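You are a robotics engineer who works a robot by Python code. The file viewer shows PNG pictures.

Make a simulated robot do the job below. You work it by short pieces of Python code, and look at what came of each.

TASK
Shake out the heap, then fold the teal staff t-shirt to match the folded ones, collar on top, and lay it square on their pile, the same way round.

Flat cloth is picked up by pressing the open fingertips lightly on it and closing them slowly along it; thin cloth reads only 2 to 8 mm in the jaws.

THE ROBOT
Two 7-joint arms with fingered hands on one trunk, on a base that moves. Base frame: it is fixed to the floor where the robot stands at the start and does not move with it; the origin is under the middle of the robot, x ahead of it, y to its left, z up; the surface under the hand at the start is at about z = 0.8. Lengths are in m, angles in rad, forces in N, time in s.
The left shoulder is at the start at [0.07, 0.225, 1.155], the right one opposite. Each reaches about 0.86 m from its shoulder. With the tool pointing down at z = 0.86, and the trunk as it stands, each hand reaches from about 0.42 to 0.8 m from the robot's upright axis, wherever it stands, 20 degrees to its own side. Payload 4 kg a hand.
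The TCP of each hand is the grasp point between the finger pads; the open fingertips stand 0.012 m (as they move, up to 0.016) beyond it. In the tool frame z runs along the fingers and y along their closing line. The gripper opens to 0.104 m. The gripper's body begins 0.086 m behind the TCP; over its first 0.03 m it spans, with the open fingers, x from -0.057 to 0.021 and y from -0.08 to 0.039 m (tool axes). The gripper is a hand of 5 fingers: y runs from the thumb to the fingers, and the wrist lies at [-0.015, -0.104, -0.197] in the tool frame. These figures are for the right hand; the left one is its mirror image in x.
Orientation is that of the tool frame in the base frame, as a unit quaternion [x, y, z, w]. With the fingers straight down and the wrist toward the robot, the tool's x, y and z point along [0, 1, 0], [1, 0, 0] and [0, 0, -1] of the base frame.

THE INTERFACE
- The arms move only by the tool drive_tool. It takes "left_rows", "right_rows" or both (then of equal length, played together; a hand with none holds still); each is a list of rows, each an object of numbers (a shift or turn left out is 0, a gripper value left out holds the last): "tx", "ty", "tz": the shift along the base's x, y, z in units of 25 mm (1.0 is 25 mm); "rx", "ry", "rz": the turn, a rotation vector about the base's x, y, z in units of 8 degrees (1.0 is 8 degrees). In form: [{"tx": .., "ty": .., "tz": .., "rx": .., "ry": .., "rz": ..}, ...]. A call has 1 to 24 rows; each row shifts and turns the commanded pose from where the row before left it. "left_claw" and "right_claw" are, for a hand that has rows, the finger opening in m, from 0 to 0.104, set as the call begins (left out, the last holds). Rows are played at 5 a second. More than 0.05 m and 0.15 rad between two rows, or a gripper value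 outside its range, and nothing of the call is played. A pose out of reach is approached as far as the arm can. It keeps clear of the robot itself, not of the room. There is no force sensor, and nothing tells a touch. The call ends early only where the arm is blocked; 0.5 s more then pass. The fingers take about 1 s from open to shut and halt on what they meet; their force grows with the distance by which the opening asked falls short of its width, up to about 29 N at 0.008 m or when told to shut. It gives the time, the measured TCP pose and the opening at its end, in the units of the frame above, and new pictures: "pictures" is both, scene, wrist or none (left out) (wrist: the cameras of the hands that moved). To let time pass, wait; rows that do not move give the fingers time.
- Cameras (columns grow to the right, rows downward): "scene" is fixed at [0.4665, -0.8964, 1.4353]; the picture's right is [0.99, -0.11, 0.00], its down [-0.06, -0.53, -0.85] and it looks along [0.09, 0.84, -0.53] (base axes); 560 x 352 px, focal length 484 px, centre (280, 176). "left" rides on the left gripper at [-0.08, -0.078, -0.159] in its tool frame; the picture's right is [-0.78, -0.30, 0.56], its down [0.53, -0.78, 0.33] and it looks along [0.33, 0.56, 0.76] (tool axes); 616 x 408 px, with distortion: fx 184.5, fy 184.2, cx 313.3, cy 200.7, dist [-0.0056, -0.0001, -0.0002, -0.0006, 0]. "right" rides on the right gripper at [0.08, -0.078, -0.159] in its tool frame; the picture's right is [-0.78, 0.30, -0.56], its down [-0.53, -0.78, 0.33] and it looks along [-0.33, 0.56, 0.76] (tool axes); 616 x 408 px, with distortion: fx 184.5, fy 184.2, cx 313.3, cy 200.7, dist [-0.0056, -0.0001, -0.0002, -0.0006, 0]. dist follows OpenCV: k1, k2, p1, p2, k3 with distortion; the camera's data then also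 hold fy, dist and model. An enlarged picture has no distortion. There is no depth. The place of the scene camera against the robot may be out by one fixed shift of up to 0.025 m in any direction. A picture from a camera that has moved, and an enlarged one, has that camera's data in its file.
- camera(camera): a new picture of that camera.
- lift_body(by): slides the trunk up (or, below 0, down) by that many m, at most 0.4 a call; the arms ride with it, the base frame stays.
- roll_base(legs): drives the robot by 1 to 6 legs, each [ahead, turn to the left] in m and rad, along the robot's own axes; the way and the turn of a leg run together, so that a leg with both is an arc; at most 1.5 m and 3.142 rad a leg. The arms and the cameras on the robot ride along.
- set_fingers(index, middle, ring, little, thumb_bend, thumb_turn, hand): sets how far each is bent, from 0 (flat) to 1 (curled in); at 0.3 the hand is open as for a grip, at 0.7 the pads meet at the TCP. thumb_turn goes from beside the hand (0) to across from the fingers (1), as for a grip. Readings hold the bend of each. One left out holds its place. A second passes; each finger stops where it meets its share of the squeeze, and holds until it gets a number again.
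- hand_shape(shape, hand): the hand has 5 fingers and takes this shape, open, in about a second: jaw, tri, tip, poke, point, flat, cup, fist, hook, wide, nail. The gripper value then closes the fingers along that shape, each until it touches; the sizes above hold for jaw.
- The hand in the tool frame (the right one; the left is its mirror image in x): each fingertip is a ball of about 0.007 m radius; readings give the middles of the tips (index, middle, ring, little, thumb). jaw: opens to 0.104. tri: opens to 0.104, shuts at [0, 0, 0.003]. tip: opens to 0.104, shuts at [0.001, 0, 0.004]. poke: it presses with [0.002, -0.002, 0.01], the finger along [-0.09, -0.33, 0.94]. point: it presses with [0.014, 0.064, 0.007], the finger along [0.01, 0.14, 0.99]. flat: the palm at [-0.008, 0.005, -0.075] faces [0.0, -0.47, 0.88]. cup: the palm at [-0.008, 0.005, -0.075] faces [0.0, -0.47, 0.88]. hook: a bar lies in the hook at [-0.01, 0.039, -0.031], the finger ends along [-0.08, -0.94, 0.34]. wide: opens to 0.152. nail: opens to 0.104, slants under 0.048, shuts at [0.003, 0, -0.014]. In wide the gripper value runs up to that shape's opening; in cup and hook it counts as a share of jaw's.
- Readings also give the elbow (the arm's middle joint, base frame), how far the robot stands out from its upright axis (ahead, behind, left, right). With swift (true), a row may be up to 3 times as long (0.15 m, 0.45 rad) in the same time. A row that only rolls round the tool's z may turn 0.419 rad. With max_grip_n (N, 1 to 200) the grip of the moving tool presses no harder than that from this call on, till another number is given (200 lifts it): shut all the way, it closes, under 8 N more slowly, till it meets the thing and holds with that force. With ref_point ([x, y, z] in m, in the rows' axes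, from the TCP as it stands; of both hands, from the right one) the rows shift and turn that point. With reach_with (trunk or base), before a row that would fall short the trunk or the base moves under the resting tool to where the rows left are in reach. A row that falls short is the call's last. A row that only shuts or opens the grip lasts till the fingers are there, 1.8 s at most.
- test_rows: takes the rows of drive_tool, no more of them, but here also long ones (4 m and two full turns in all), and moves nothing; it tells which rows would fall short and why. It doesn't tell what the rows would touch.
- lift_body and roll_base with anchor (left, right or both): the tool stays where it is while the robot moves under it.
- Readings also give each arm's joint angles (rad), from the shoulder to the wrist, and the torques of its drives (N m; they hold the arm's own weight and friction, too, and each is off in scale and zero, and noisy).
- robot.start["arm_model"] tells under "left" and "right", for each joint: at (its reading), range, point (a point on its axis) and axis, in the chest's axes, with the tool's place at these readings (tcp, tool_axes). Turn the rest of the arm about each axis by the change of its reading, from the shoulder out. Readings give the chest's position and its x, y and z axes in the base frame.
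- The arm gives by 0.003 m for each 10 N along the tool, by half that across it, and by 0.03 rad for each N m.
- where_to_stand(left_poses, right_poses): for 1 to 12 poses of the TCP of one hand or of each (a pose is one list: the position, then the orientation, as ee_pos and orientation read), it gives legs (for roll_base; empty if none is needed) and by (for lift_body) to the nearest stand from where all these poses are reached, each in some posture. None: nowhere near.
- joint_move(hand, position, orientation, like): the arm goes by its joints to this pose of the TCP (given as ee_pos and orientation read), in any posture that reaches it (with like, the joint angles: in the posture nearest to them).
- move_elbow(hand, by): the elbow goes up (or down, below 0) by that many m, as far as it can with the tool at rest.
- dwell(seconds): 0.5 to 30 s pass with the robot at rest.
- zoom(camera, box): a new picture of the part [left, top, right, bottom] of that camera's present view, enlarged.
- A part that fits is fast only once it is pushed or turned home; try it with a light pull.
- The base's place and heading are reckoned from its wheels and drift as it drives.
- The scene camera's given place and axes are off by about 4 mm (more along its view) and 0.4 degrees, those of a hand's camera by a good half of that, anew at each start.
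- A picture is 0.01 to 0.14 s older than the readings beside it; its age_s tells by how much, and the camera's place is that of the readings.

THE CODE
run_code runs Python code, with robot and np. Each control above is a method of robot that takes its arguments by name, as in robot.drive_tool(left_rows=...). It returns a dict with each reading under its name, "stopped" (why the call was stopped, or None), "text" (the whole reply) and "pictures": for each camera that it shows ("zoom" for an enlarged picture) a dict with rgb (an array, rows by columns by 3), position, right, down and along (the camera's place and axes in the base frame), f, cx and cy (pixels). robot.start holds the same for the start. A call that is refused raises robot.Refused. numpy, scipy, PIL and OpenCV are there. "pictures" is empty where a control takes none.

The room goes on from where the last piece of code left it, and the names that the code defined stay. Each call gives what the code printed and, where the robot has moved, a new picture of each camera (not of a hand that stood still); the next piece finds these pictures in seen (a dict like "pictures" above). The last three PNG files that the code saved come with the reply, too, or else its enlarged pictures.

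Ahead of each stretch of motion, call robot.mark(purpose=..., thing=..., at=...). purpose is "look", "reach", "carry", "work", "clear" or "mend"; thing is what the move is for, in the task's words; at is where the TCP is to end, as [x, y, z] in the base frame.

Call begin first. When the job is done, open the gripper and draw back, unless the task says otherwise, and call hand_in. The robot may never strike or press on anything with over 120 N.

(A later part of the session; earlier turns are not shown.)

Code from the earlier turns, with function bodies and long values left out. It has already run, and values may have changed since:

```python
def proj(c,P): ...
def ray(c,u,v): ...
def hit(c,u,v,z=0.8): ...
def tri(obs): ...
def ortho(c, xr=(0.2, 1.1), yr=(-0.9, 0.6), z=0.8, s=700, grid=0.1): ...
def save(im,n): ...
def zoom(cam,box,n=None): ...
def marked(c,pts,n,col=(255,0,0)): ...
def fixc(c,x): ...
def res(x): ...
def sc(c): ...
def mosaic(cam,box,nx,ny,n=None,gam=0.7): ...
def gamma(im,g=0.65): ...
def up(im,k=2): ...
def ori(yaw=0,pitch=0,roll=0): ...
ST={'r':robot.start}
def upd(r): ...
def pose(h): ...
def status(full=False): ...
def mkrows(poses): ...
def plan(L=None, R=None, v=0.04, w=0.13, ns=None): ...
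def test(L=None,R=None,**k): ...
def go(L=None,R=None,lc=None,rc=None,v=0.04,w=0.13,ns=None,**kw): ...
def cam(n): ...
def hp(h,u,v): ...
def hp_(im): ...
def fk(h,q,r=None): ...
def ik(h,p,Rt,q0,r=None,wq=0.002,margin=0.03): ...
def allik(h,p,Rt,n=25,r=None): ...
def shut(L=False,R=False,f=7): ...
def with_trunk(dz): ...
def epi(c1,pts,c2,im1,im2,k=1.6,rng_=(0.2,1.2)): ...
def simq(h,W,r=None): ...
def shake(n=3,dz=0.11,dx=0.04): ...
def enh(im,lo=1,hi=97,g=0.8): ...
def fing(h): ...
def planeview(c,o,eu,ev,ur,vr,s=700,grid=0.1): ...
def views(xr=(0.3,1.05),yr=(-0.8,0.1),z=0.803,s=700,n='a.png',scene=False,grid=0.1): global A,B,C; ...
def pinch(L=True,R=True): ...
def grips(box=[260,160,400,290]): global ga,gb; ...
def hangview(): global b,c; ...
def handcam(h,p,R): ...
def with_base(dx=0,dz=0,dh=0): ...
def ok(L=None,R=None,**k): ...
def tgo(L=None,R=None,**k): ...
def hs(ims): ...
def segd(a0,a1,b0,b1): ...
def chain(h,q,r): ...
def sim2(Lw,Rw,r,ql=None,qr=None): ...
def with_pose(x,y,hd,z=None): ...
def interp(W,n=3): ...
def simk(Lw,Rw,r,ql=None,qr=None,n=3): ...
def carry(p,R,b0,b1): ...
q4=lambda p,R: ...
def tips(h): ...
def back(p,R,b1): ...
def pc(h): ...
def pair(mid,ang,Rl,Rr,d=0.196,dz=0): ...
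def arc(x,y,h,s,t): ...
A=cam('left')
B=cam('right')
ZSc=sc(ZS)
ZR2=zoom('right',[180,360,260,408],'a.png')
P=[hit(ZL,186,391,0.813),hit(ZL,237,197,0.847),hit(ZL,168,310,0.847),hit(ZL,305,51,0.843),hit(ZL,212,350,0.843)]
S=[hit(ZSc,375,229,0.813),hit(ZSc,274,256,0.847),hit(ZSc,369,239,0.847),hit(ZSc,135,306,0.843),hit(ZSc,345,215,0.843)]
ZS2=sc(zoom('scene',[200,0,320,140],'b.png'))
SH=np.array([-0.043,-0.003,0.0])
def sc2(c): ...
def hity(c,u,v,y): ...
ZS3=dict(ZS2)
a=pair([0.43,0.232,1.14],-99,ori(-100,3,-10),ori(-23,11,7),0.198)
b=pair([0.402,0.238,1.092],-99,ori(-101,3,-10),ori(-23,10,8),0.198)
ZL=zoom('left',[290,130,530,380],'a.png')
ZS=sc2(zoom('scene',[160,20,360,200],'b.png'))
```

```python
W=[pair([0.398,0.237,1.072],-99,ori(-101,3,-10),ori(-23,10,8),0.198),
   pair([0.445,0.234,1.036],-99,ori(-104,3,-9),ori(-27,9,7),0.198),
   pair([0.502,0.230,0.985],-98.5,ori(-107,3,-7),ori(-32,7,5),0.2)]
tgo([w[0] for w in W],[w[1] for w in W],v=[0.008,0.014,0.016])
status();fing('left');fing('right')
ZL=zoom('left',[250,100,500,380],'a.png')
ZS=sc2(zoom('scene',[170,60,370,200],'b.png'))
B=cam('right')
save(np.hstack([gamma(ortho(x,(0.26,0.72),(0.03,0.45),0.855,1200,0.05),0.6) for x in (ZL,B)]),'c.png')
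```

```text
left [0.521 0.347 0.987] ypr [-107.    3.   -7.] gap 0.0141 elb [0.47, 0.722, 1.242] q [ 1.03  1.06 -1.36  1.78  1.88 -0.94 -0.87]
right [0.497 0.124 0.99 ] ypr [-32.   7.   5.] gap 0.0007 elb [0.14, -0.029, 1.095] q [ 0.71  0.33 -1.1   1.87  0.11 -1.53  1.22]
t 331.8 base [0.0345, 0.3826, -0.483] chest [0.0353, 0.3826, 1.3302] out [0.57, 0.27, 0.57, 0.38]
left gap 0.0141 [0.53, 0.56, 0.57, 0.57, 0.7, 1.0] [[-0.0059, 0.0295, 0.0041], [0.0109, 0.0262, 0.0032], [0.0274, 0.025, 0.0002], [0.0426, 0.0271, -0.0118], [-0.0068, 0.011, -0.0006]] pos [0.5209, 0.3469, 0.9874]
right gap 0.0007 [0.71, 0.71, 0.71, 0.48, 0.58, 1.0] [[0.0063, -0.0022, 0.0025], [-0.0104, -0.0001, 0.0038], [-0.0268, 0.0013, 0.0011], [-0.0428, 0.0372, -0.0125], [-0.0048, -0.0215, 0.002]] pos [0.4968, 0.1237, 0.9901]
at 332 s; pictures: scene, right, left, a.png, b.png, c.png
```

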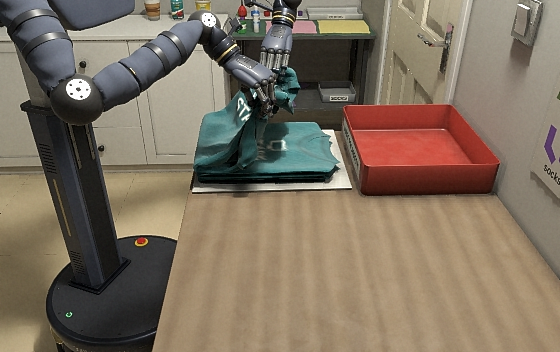

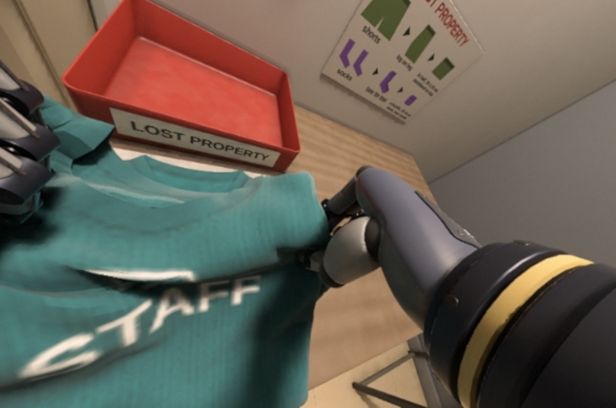

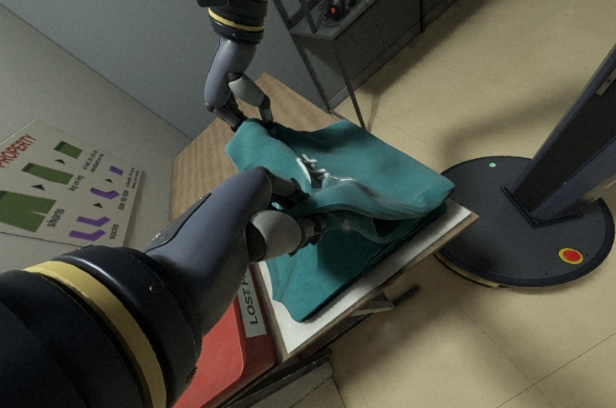

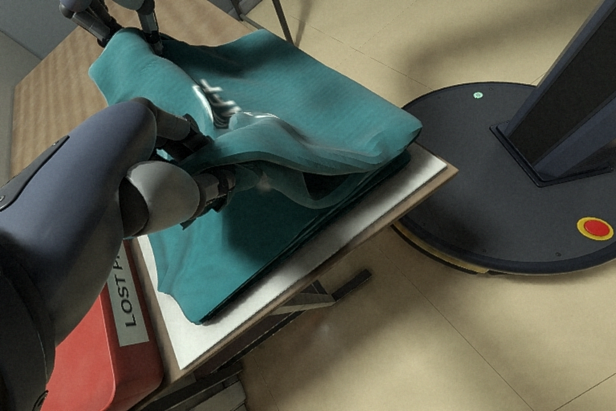

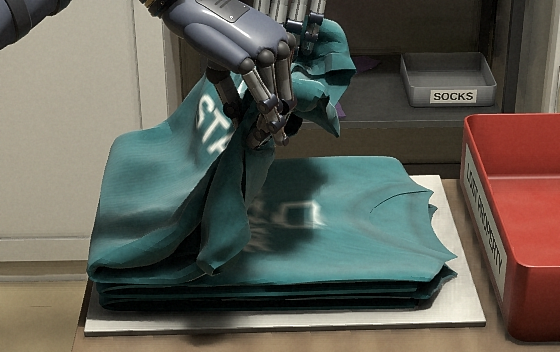

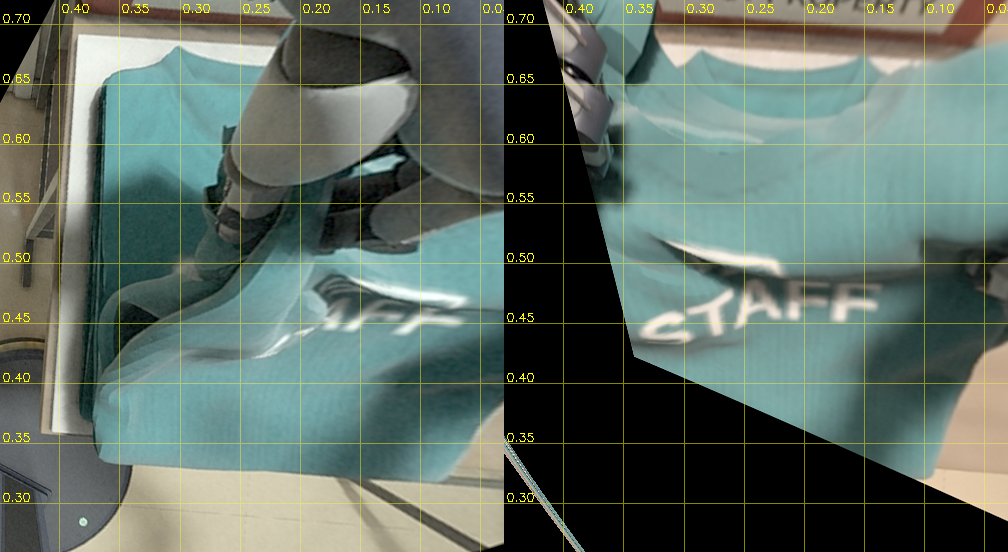

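```python
W=[pair([0.545,0.228,0.937],-98.5,ori(-110,3,-5),ori(-37,4,3),0.202),
   pair([0.572,0.226,0.897],-98,ori(-112,3,-2),ori(-41,1,1),0.204),
   pair([0.586,0.225,0.872],-98,ori(-113,3,0),ori(-43,-1,0),0.205)]
tgo([w[0] for w in W],[w[1] for w in W],v=[0.016,0.013,0.01])
status();fing('left');fing('right')
ZL=zoom('left',[230,60,520,380],'a.png')
ZS=sc2(zoom('scene',[170,70,370,200],'b.png'))
B=cam('right')
save(np.hstack([gamma(ortho(x,(0.26,0.74),(0.03,0.45),0.86,1200,0.05),0.6) for x in (ZL,B)]),'c.png')
```

```text
left [0.606 0.344 0.874] ypr [-113.    3.    0.] gap 0.0141 elb [0.477, 0.661, 1.186] q [ 0.9   0.82 -1.32  1.25  1.96 -0.95 -1.43]
right [0.582 0.114 0.875] ypr [-43.  -1.  -0.] gap 0.0007 elb [0.211, 0.055, 1.102] q [ 0.78  0.   -1.1   1.1   0.07 -1.31  1.28]
t 335.0 base [0.0345, 0.3826, -0.483] chest [0.0355, 0.3827, 1.3309] out [0.65, 0.27, 0.52, 0.31]
left gap 0.0141 [0.53, 0.56, 0.57, 0.57, 0.7, 1.0] [[-0.0059, 0.0295, 0.0041], [0.0109, 0.0262, 0.0032], [0.0274, 0.025, 0.0002], [0.0426, 0.0271, -0.0118], [-0.0068, 0.011, -0.0006]] pos [0.6064, 0.3444, 0.8745]
right gap 0.0007 [0.72, 0.71, 0.71, 0.48, 0.58, 1.0] [[0.0063, -0.0022, 0.0025], [-0.0104, -0.0001, 0.0038], [-0.0268, 0.0013, 0.0011], [-0.0428, 0.0372, -0.0125], [-0.005, -0.0211, 0.0009]] pos [0.5818, 0.1137, 0.8752]
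at 335 s; pictures: scene, right, left, a.png, b.png, c.png
```

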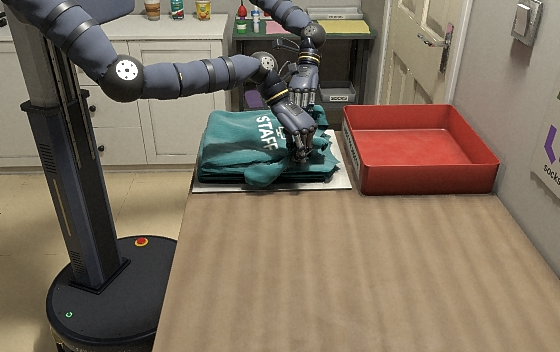

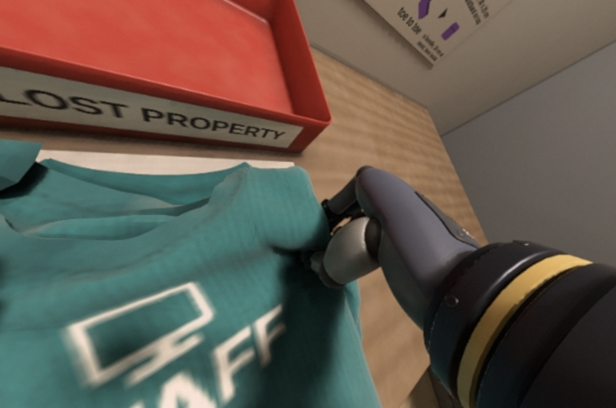

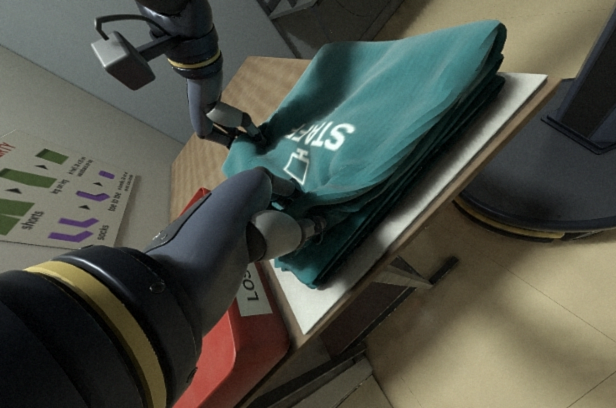

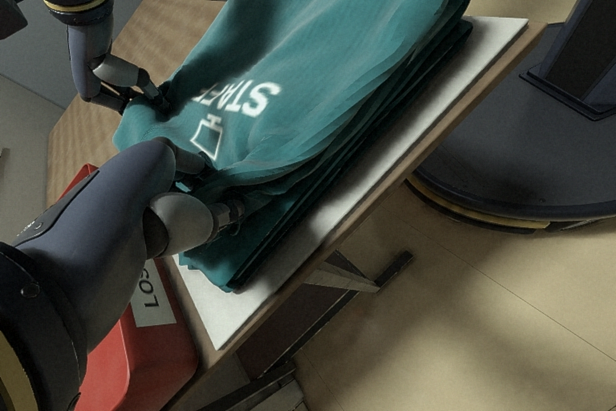

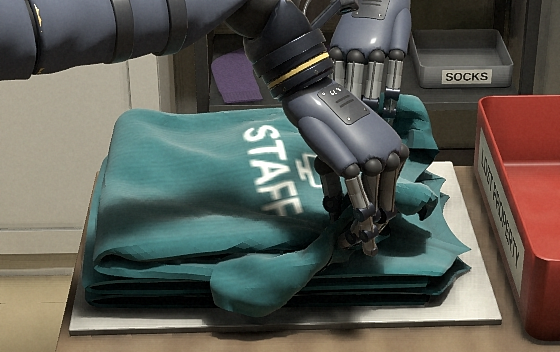

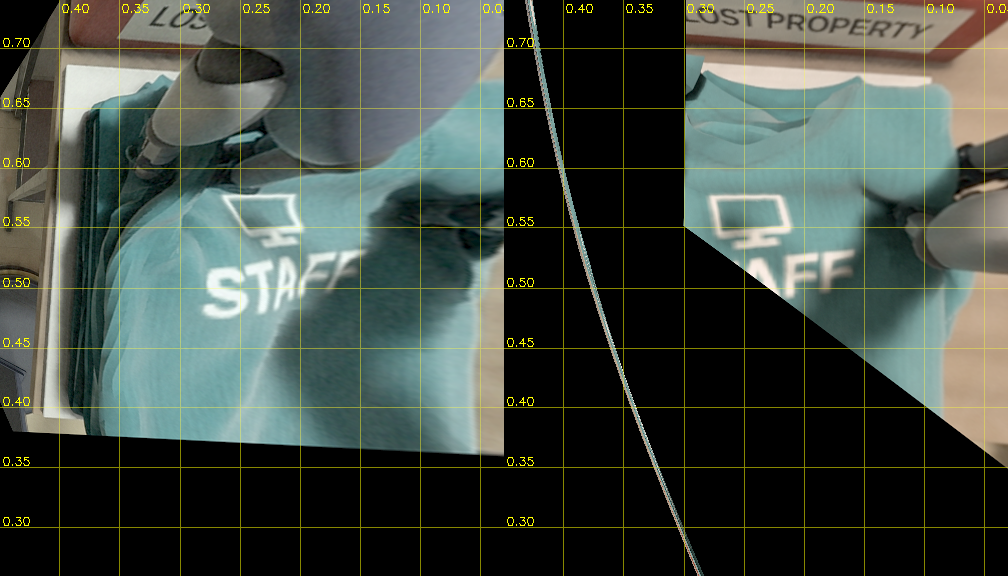

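```python
ZR=zoom('right',[0,120,330,300]);save(gamma(ZR['rgb'],0.8),'a.png')
ZS=sc2(zoom('scene',[240,90,350,195]));save(gamma(ZS['rgb'],0.7),'b.png')
ZL=zoom('left',[240,170,380,310]);save(gamma(ZL['rgb'],0.55),'c.png')
```

```text
at 335 s; pictures: a.png, b.png, c.png
```

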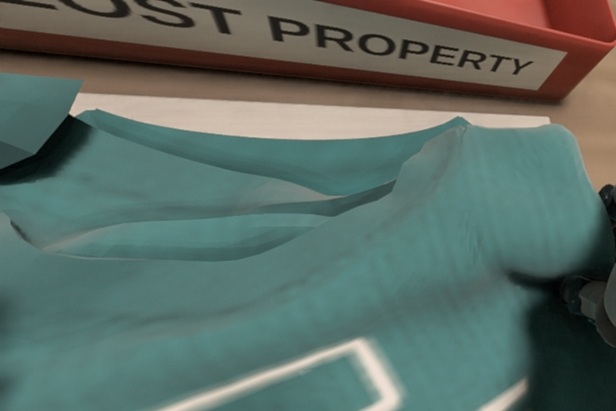

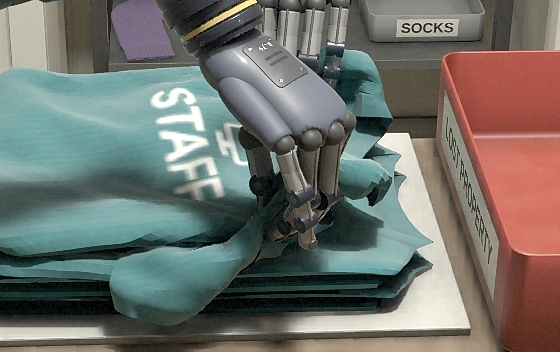

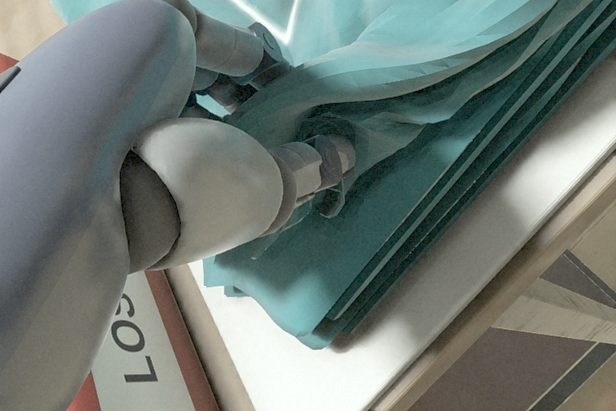

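```python
robot.mark(purpose='clear',thing='folded teal staff t-shirt',at=[0.58,0.40,1.03])
pl,pr=pose('left')[0],pose('right')[0]
go([(pl+[0.001,0.004,-0.001],None),(pl+[0.006,0.028,0.0],None),(pl+[0.008,0.052,0.008],None),(pl+[0.006,0.068,0.045],None)],
   [(pr+[0.003,-0.005,-0.002],None),(pr+[0.014,-0.028,-0.001],None),(pr+[0.02,-0.052,0.007],None),(pr+[0.018,-0.07,0.045],None)],lc=0.042,rc=0.042,ns=[3,3,2,2])
status()
ZS=sc2(zoom('scene',[170,70,370,200]));save(gamma(ZS['rgb'],0.8),'a.png')
```

```text
left [0.613 0.413 0.919] ypr [-113.    3.    0.] gap 0.0427 elb [0.464, 0.718, 1.22] q [ 0.92  1.02 -1.3   1.39  2.03 -1.02 -1.46]
right [0.6   0.044 0.92 ] ypr [-43.  -1.  -0.] gap 0.0414 elb [0.217, 0.016, 1.127] q [ 0.88  0.1  -1.04  1.11  0.19 -1.3   1.16]
t 337.9 base [0.0345, 0.3826, -0.483] chest [0.0355, 0.3828, 1.3294] out [0.72, 0.27, 0.56, 0.32]
at 338 s; pictures: scene, right, left, a.png
```

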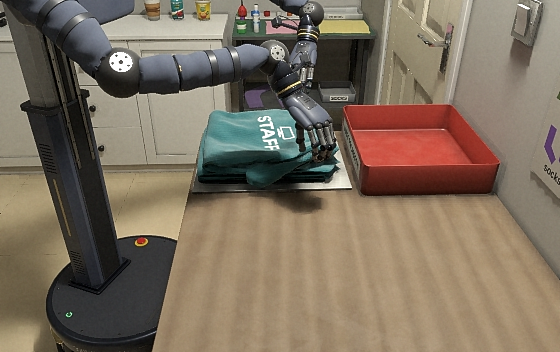

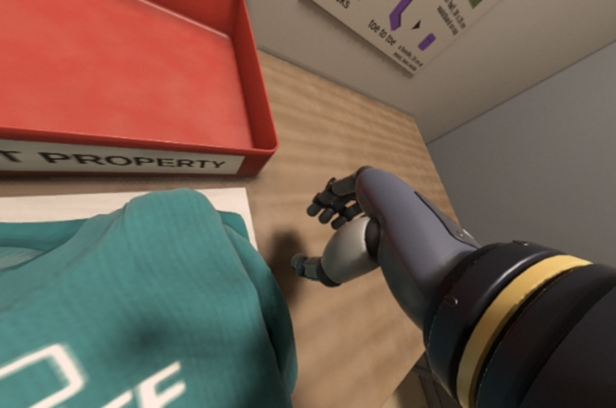

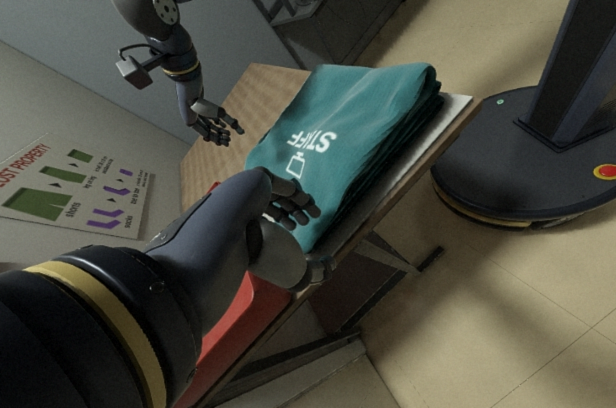

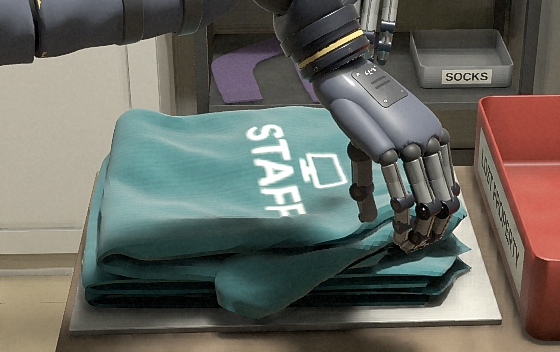

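```python
robot.mark(purpose='reach',thing='sleeve of the teal staff t-shirt that hangs out',at=[0.53,0.03,1.0])
tgo([([0.61,0.40,0.97],ori(-105,3)),([0.60,0.33,1.06],ori(-60,0))],[([0.585,0.035,0.96],ori(-30,0)),([0.54,0.02,1.01],ori(15,0))],lc=0.05,rc=0.05)
status()
A=cam('left');B=cam('right');C=sc2(cam('scene'))
save(np.hstack([gamma(ortho(x,(0.26,0.76),(0.0,0.45),0.865,1200,0.05),0.7) for x in (A,B)]),'a.png')
ZS=sc2(zoom('scene',[180,85,360,200]));save(gamma(ZS['rgb'],0.8),'b.png')
```

```text
left [0.601 0.33  1.06 ] ypr [-60.   0.  -0.] gap 0.0488 elb [0.475, 0.727, 1.274] q [ 1.2   1.1  -1.36  1.98  1.14 -0.92  0.4 ]
right [0.541 0.02  1.009] ypr [15. -0.  0.] gap 0.0495 elb [0.145, -0.094, 1.169] q [ 0.96  0.51 -1.01  1.48  1.   -1.09  0.03]
t 340.3 base [0.0345, 0.3826, -0.483] chest [0.036, 0.3824, 1.3299] out [0.69, 0.27, 0.58, 0.45]
at 340 s; pictures: scene, right, left, a.png, b.png
```

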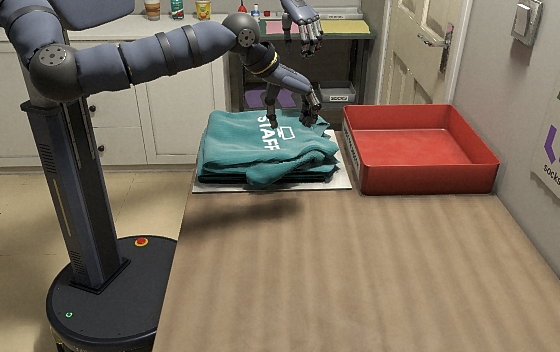

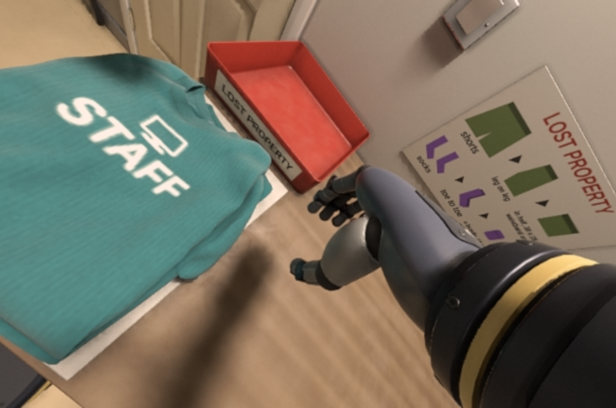

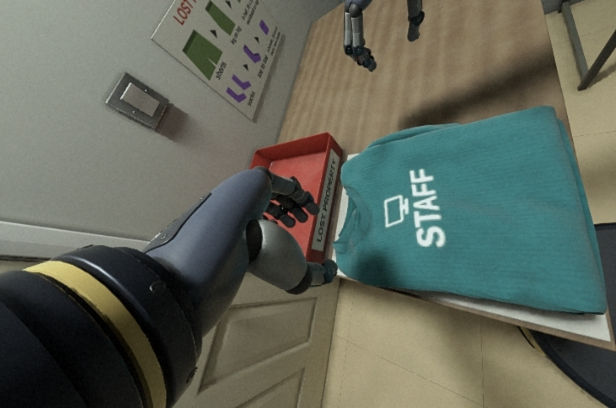

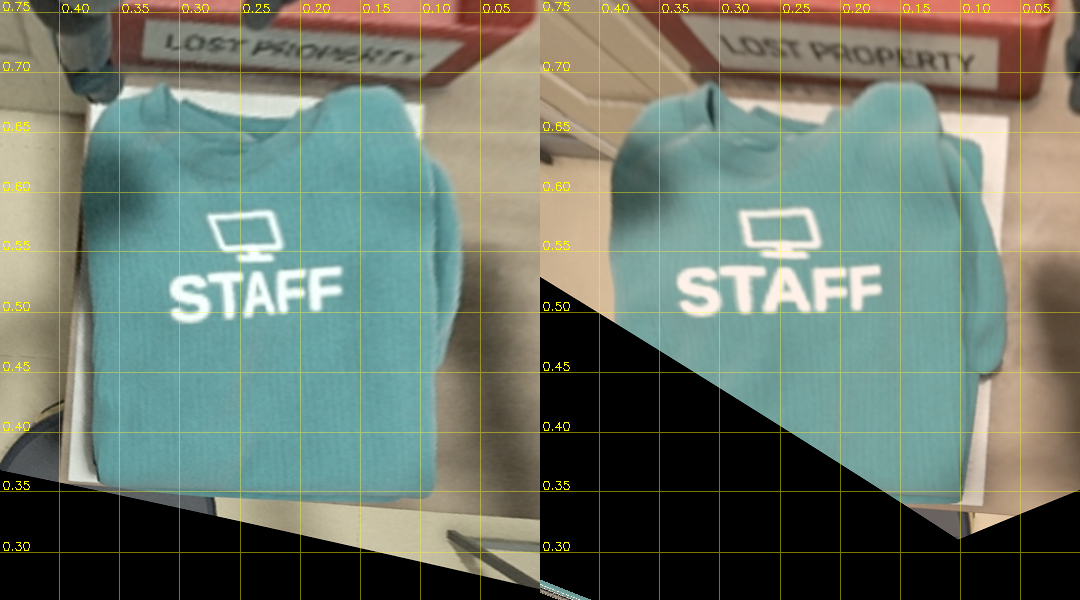

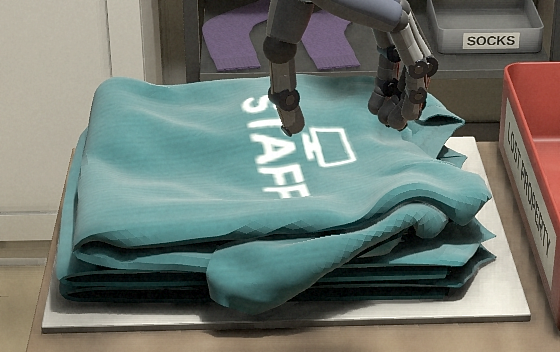

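```python
ZL=zoom('left',[320,90,616,330]);save(gamma(ZL['rgb'],0.8),'a.png')
ZR=zoom('right',[60,60,330,320]);save(gamma(ZR['rgb'],0.8),'b.png')
ZS=sc2(zoom('scene',[235,110,350,195]));save(gamma(ZS['rgb'],0.7),'c.png')
print(A['position'],B['position'])
```

```text
[0.4924 0.3576 1.2195] [0.4462 0.077  1.1689]
at 340 s; pictures: a.png, b.png, c.png
```

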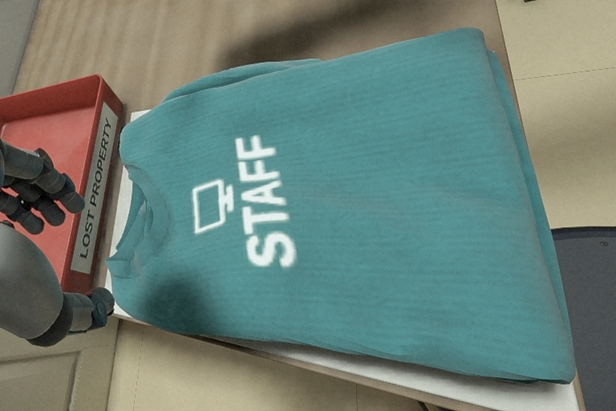

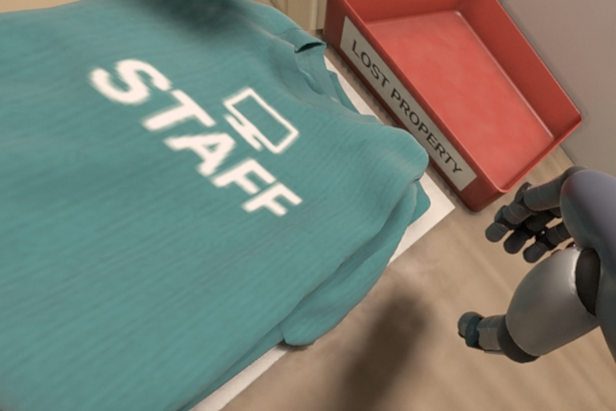

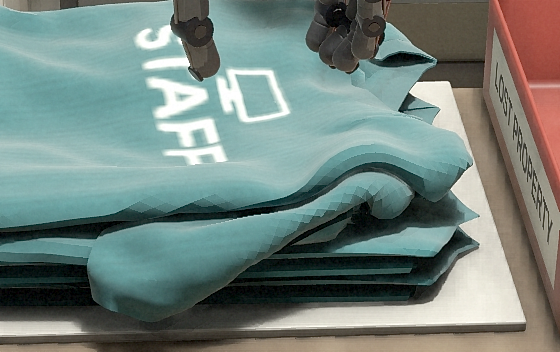

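```python
for n,o in dict(TL=[(ZL,195,233),(ZR,247,88)],TR=[(ZL,193,188),(ZR,298,136)],BR=[(ZL,222,180),(ZR,275,153)],F=[(ZL,237,138),(ZR,301,200)],
  TR3=[(ZL,193,188),(ZR,298,136),(ZS,287,113)],
  sleeve_low=[(ZR,305,346),(ZS,135,320)],sleeve_near=[(ZR,283,335),(ZS,90,275)],sleeve_mid=[(ZR,385,265),(ZS,290,235)],shoulder=[(ZR,428,160),(ZS,472,165)],ltip=[(ZL,108,260),(ZR,325,45)],
  foldR=[(ZL,480,30),(sc2(zoom('scene',[180,85,360,200])),75,240)]).items():
    p,e=tri(o);print(n,p.round(3),e)
```

```text
TL [0.578 0.278 0.873] [array([0.6, 0.1]), array([ 0.7, -0.2])]
TR [0.583 0.223 0.865] [array([0.7, 0.1]), array([ 0.8, -0.3])]
BR [0.552 0.216 0.868] [array([-0.3, -0.1]), array([-0.4,  0.1])]
F [0.536 0.167 0.87 ] [array([-0.5, -0.1]), array([-0.7,  0.3])]
TR3 [0.583 0.223 0.869] [array([ 0.4, -0.6]), array([ 0.2, -2.2]), array([-1.3,  2.4])]
sleeve_low [0.465 0.066 0.824] [array([10. , -9.3]), array([-18.4,   1.2])]
sleeve_near [0.451 0.087 0.843] [array([ 0.7, -0.7]), array([-1.2,  0.1])]
sleeve_mid [0.556 0.07  0.869] [array([ 6.5, -6.8]), array([-15.3,   5.7])]
shoulder [0.678 0.126 0.877] [array([ 1.7, -2.2]), array([-4.4,  3.9])]
ltip [0.694 0.311 0.857] [array([-1.2, -0.5]), array([-1.3,  0.5])]
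foldR [0.351 0.102 0.876] [array([-2. ,  0.5]), array([-1.4, -0.3])]
at 340 s; pictures: 534_zoom.png
```

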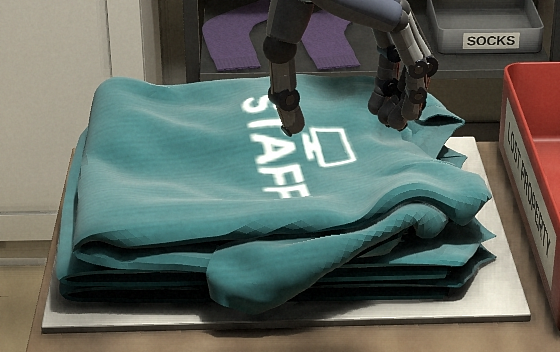

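```python
robot.mark(purpose='reach',thing='right edge and sleeve of the teal staff t-shirt',at=[0.485,0.115,0.866])
Lw=[([0.50,0.15,0.97],ori(-88,0)),([0.485,0.115,0.90],ori(-92,0))]
Rw=[([0.54,-0.06,0.99],ori(33,10)),([0.54,-0.07,0.97],ori(38,14))]
simk([pose('left')]+Lw+[([0.485,0.115,0.866],ori(-92,0)),([0.485,0.145,0.925],ori(-92,-15))],[pose('right')]+Rw+[Rw[-1]]*2,ST['r'])
tgo(Lw,Rw,lc=0.052,rc=0.05)
status();print(tips('left').round(3))
ZR=zoom('right',[60,40,330,280]);save(gamma(ZR['rgb'],0.8),'a.png')
ZS=sc2(zoom('scene',[205,110,345,198]));save(gamma(ZS['rgb'],0.7),'b.png')
A=cam('left')
save(np.hstack([gamma(ortho(x,(0.36,0.72),(0.0,0.25),0.86,1500,0.05),0.7) for x in (A,ZR)]),'c.png')
```

```text
L [ 1.2   1.09 -1.36  1.98  1.14 -0.92  0.4 ] 0.0 [0.48 0.73 1.27] R [ 0.96  0.51 -1.01  1.48  1.01 -1.08  0.03] 0.0 [ 0.15 -0.09  1.17] d 0.29
L [ 1.14  0.55 -1.5   1.68  1.11 -0.82  0.12] 0.0 [0.51 0.56 1.21] R [ 0.9   0.55 -0.82  1.17  1.49 -1.02 -0.83] 0.0 [ 0.13 -0.1   1.16] d 0.186
L [ 1.05  0.4  -1.55  1.46  1.12 -0.7  -0.02] 0.0 [0.49 0.52 1.17] R [ 0.87  0.5  -0.76  1.01  1.62 -1.05 -1.1 ] 0.0 [ 0.13 -0.09  1.15] d 0.16
L [ 1.    0.37 -1.57  1.37  1.12 -0.64 -0.07] 0.0 [0.48 0.51 1.16] R [ 0.87  0.5  -0.76  1.01  1.62 -1.05 -1.1 ] 0.0 [ 0.13 -0.09  1.15] d 0.163
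L [ 1.17  0.35 -1.59  1.48  1.19 -1.    0.05] 0.0 [0.51 0.5  1.21] R [ 0.87  0.5  -0.76  1.01  1.62 -1.05 -1.1 ] 0.0 [ 0.13 -0.09  1.15] d 0.173
left [0.484 0.115 0.9  ] ypr [-92.   0.  -0.] gap 0.051 elb [0.493, 0.52, 1.175] q [ 1.05  0.4  -1.55  1.46  1.12 -0.7  -0.02]
right [ 0.539 -0.07   0.97 ] ypr [38. 14. -0.] gap 0.0495 elb [0.13, -0.093, 1.154] q [ 0.88  0.52 -0.79  1.02  1.65 -1.03 -1.1 ]
t 342.8 base [0.0345, 0.3826, -0.483] chest [0.0358, 0.382, 1.3297] out [0.72, 0.27, 0.4, 0.45]
[[0.478 0.083 0.897]
 [0.494 0.082 0.896]
 [0.51  0.08  0.9  ]
 [0.526 0.078 0.912]
 [0.485 0.149 0.897]]
at 343 s; pictures: scene, right, left, a.png, b.png, c.png
```

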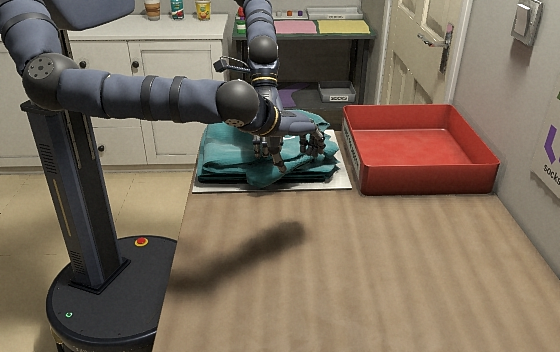

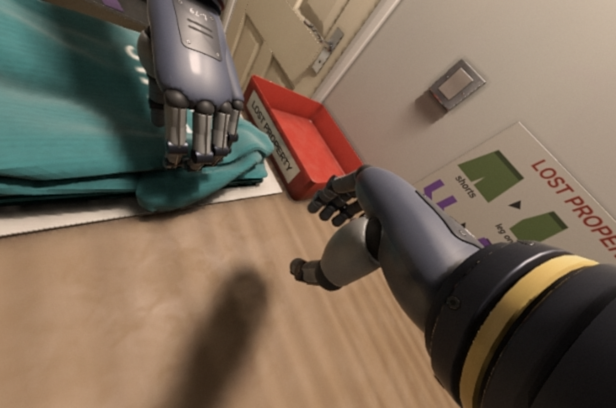

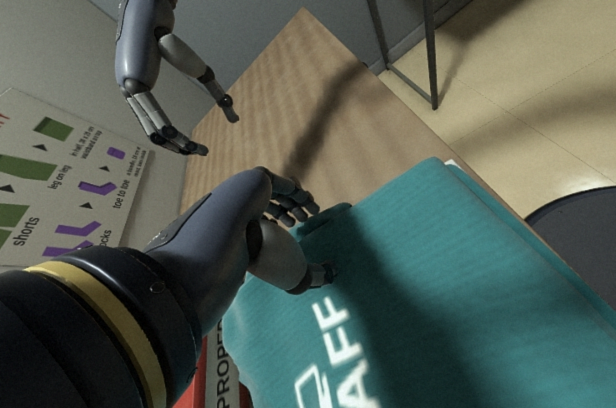

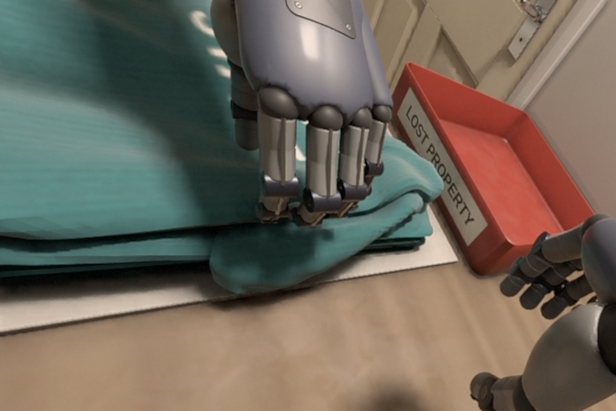

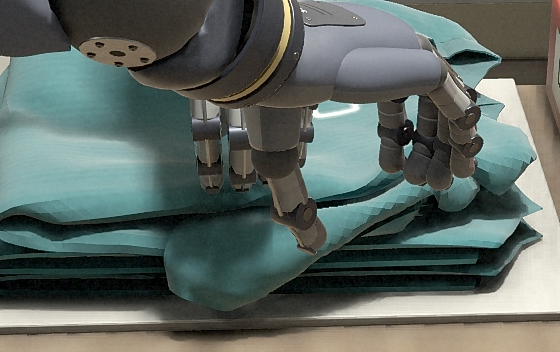

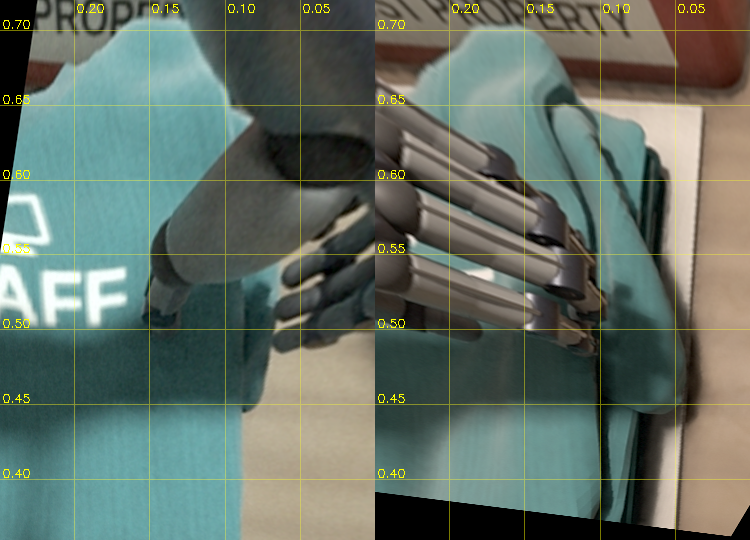

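```python
go([([0.485,0.114,0.876],ori(-92,0)),([0.485,0.114,0.865],ori(-92,0))],ns=[2,2])
status()
ZR0=zoom('right',[100,100,290,240])
pinch(True,False)
status();print(tips('left').round(3))
ZR=zoom('right',[100,100,290,240]);save(np.hstack([gamma(ZR0['rgb'],0.7),gamma(ZR['rgb'],0.7)]),'a.png')
ZS=sc2(zoom('scene',[205,110,345,198]));save(gamma(ZS['rgb'],0.7),'b.png')
```

```text
left [0.485 0.114 0.866] ypr [-92.  -0.   0.] gap 0.0513 elb [0.483, 0.512, 1.159] q [ 1.    0.36 -1.56  1.37  1.12 -0.64 -0.08]
right [ 0.539 -0.07   0.97 ] ypr [38. 14. -0.] gap 0.0495 elb [0.13, -0.093, 1.154] q [ 0.88  0.52 -0.79  1.02  1.65 -1.03 -1.1 ]
t 344.1 base [0.0345, 0.3826, -0.483] chest [0.0356, 0.3824, 1.3297] out [0.72, 0.27, 0.39, 0.45]
gaps 0.0405 0.0495 t 344.8
left gap 0.0 [0.7, 0.71, 0.71, 0.72, 0.68, 1.0] [[-0.006, 0.005, 0.0048], [0.0112, 0.0035, 0.0051], [0.0264, 0.0012, 0.0006], [0.0433, 0.0014, -0.0131], [0.0018, -0.017, 0.0044]] pos [0.485, 0.1144, 0.8666]
left [0.485 0.114 0.867] ypr [-92.   0.   0.] gap 0.0 elb [0.483, 0.513, 1.16] q [ 1.    0.36 -1.56  1.37  1.12 -0.64 -0.08]
right [ 0.539 -0.07   0.97 ] ypr [38. 14. -0.] gap 0.0495 elb [0.13, -0.093, 1.154] q [ 0.88  0.52 -0.79  1.02  1.65 -1.03 -1.1 ]
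t 346.8 base [0.0345, 0.3826, -0.483] chest [0.0353, 0.3829, 1.3297] out [0.72, 0.27, 0.39, 0.45]
[[0.479 0.11  0.862]
 [0.496 0.11  0.862]
 [0.511 0.112 0.866]
 [0.528 0.111 0.88 ]
 [0.488 0.131 0.862]]
at 347 s; pictures: scene, left, a.png, b.png
```

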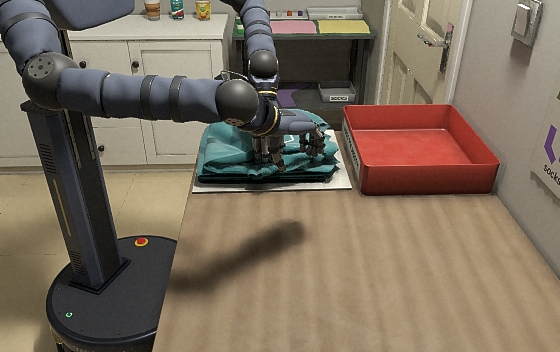

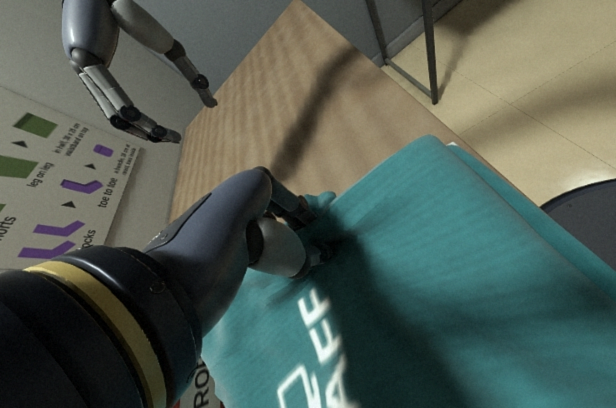

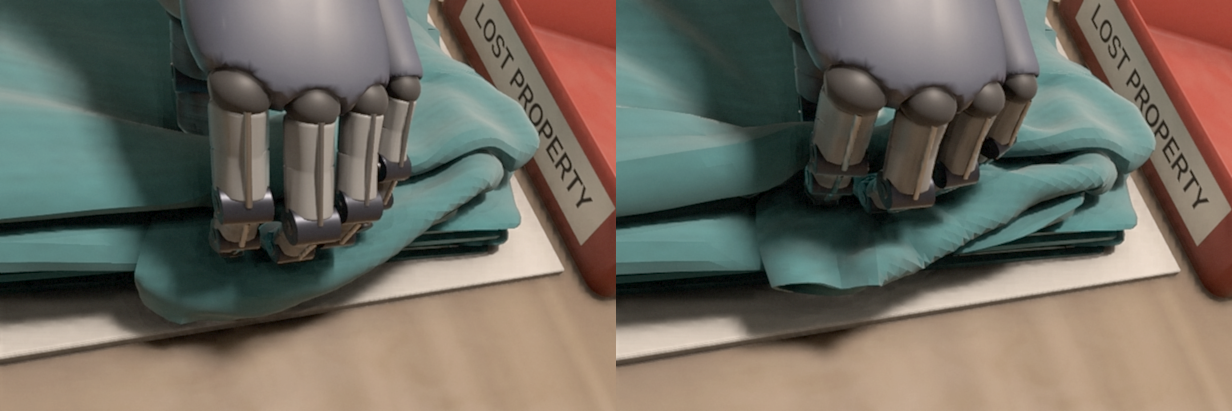

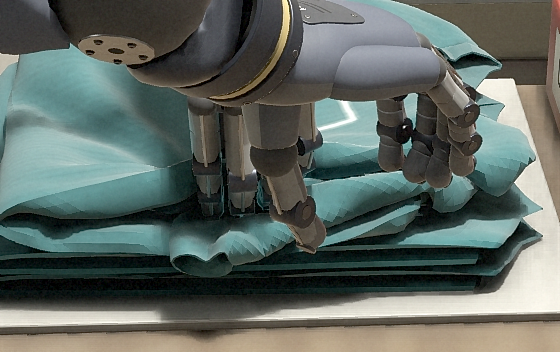

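```python
robot.mark(purpose='work',thing='sleeve of the teal staff t-shirt (tuck under)',at=[0.485,0.14,0.915])
tgo([(None,None),([0.485,0.12,0.89],ori(-92,-6)),([0.485,0.14,0.916],ori(-92,-25))],lc=0,max_grip_n=200,ns=[2,3,4])
status();print(tips('left').round(3))
ZR=zoom('right',[80,60,290,240]);save(gamma(ZR['rgb'],0.7),'a.png')
ZS=sc2(zoom('scene',[195,100,345,198]));save(gamma(ZS['rgb'],0.7),'b.png')
```

```text
left [0.485 0.14  0.914] ypr [-92. -25.  -0.] gap 0.0 elb [0.496, 0.451, 1.212] q [ 1.21  0.21 -1.63  1.3   1.26 -1.14  0.02]
right [ 0.539 -0.071  0.97 ] ypr [38. 14. -0.] gap 0.0495 elb [0.13, -0.093, 1.154] q [ 0.88  0.52 -0.79  1.02  1.65 -1.03 -1.1 ]
t 349.1 base [0.0345, 0.3826, -0.483] chest [0.0356, 0.3818, 1.3297] out [0.72, 0.27, 0.34, 0.45]
[[0.479 0.139 0.909]
 [0.498 0.14  0.91 ]
 [0.513 0.139 0.913]
 [0.528 0.132 0.926]
 [0.487 0.155 0.916]]
at 350 s; pictures: scene, left, a.png, b.png
```

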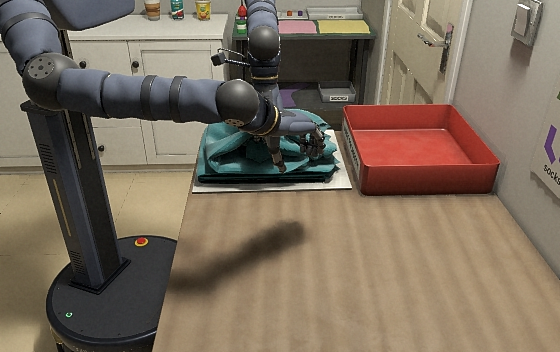

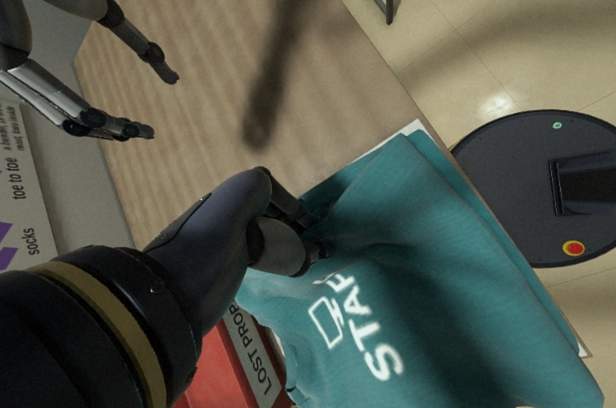

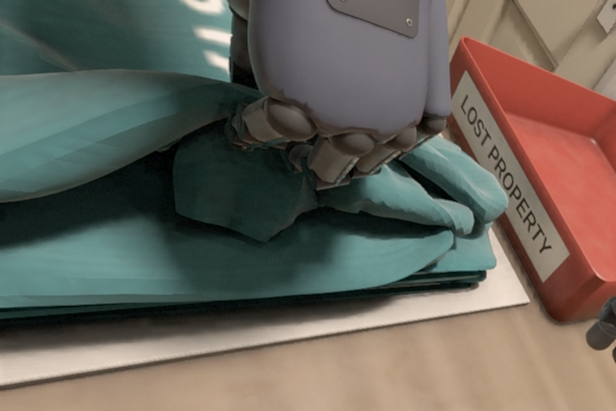

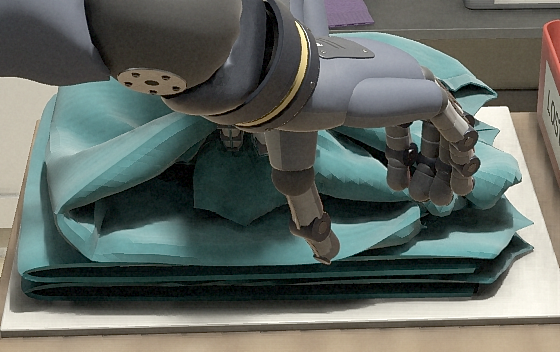

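```python
print(tri([(ZR,265,241),(ZS,246,227)]))
print(tri([(ZR,178,213),(ZS,196,208)]))
print(tri([(ZR,313,205),(ZS,272,200)]))
```

```text
(array([0.48533489, 0.1084957 , 0.86299275]), [array([ 3.4, -1.7]), array([-2.4,  1.6])])
(array([0.4524102 , 0.12180133, 0.87209152]), [array([ 6. , -1.8]), array([-3.5,  1.6])])
(array([0.50709288, 0.11781982, 0.88014311]), [array([-3.4,  2.4]), array([ 2.6, -2.5])])
at 350 s; pictures: none, as the robot has not moved
```

```python
Lw=[([0.47,0.168,0.917],ori(-92,-40)),([0.47,0.166,0.903],ori(-92,-42))]
simk([pose('left')]+Lw,[pose('right')]*3,ST['r'])
tgo(Lw,v=[0.012,0.007],w=0.07)
status()
ZR=zoom('right',[80,60,290,240]);save(gamma(ZR['rgb'],0.6),'a.png')
ZS=sc2(zoom('scene',[195,100,345,198]));save(gamma(ZS['rgb'],0.6),'b.png')
```

```text
L [ 1.21  0.21 -1.63  1.3   1.26 -1.14  0.02] 0.0 [0.5  0.45 1.21] R [ 0.88  0.52 -0.79  1.03  1.65 -1.03 -1.1 ] 0.0 [ 0.13 -0.09  1.15] d 0.158
L [ 1.24  0.11 -1.7   1.22  1.31 -1.36  0.04] 0.0 [0.49 0.42 1.22] R [ 0.88  0.52 -0.79  1.03  1.65 -1.03 -1.1 ] 0.0 [ 0.13 -0.09  1.15] d 0.18
L [ 1.22  0.07 -1.71  1.14  1.31 -1.37  0.01] 0.0 [0.48 0.41 1.21] R [ 0.88  0.52 -0.79  1.03  1.65 -1.03 -1.1 ] 0.0 [ 0.13 -0.09  1.15] d 0.179
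left [0.47  0.166 0.903] ypr [-92. -42.  -0.] gap 0.0 elb [0.478, 0.409, 1.212] q [ 1.21  0.08 -1.7   1.14  1.3  -1.37  0.01]
right [ 0.539 -0.07   0.97 ] ypr [38. 14. -0.] gap 0.0495 elb [0.13, -0.093, 1.154] q [ 0.88  0.52 -0.79  1.02  1.65 -1.03 -1.1 ]
t 353.3 base [0.0345, 0.3826, -0.483] chest [0.0357, 0.382, 1.3297] out [0.72, 0.27, 0.31, 0.45]
at 354 s; pictures: scene, left, a.png, b.png
```

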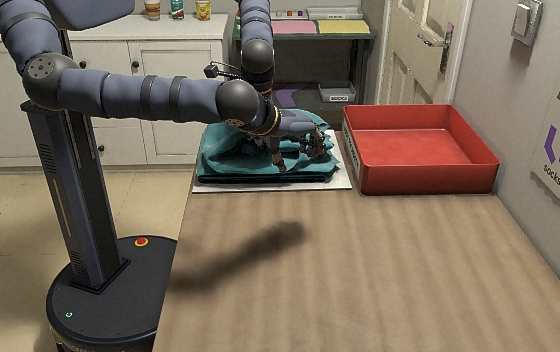

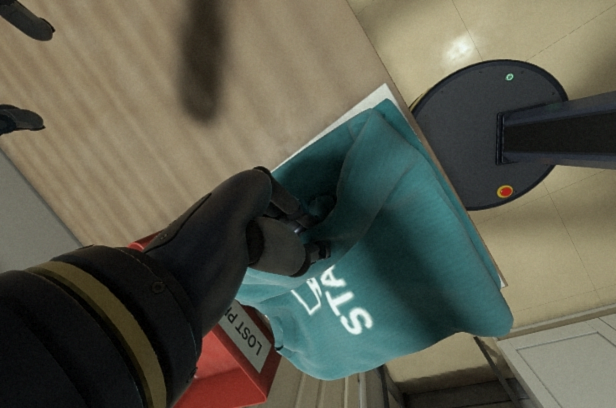

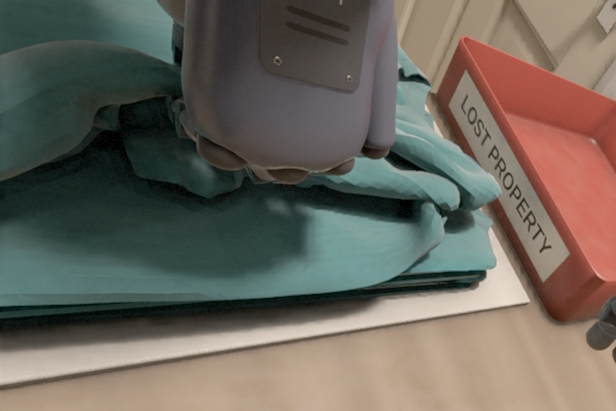

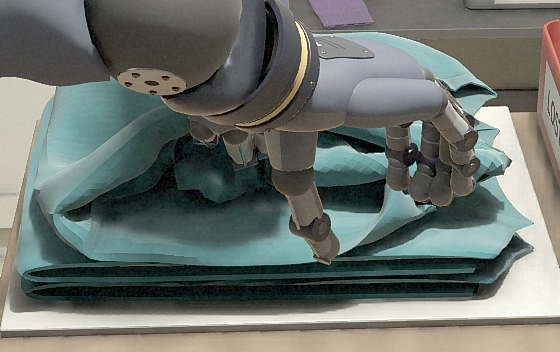

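```python
tgo([([0.474,0.138,0.897],ori(-92,-38)),([0.481,0.115,0.886],ori(-92,-25)),([0.485,0.108,0.874],ori(-92,-10))],v=0.01,w=0.08)
status();print(tips('left').round(3))
ZR=zoom('right',[60,60,290,240]);save(gamma(ZR['rgb'],0.6),'a.png')
ZS=sc2(zoom('scene',[190,100,345,198]));save(gamma(ZS['rgb'],0.6),'b.png')
A=cam('left')
save(np.hstack([gamma(ortho(x,(0.3,0.72),(0.03,0.42),0.868,1300,0.05),0.7) for x in (A,)]),'c.png')
```

```text
left [0.485 0.108 0.875] ypr [-92. -10.   0.] gap 0.0 elb [0.486, 0.472, 1.178] q [ 1.09  0.26 -1.6   1.28  1.17 -0.83 -0.04]
right [ 0.539 -0.07   0.97 ] ypr [38. 14. -0.] gap 0.0495 elb [0.13, -0.093, 1.153] q [ 0.88  0.52 -0.79  1.03  1.65 -1.03 -1.1 ]
t 356.3 base [0.0345, 0.3826, -0.483] chest [0.0356, 0.3829, 1.329] out [0.72, 0.27, 0.36, 0.45]
[[0.479 0.105 0.868]
 [0.499 0.106 0.869]
 [0.513 0.107 0.873]
 [0.528 0.103 0.887]
 [0.487 0.123 0.874]]
at 356 s; pictures: scene, left, a.png, b.png, c.png
```

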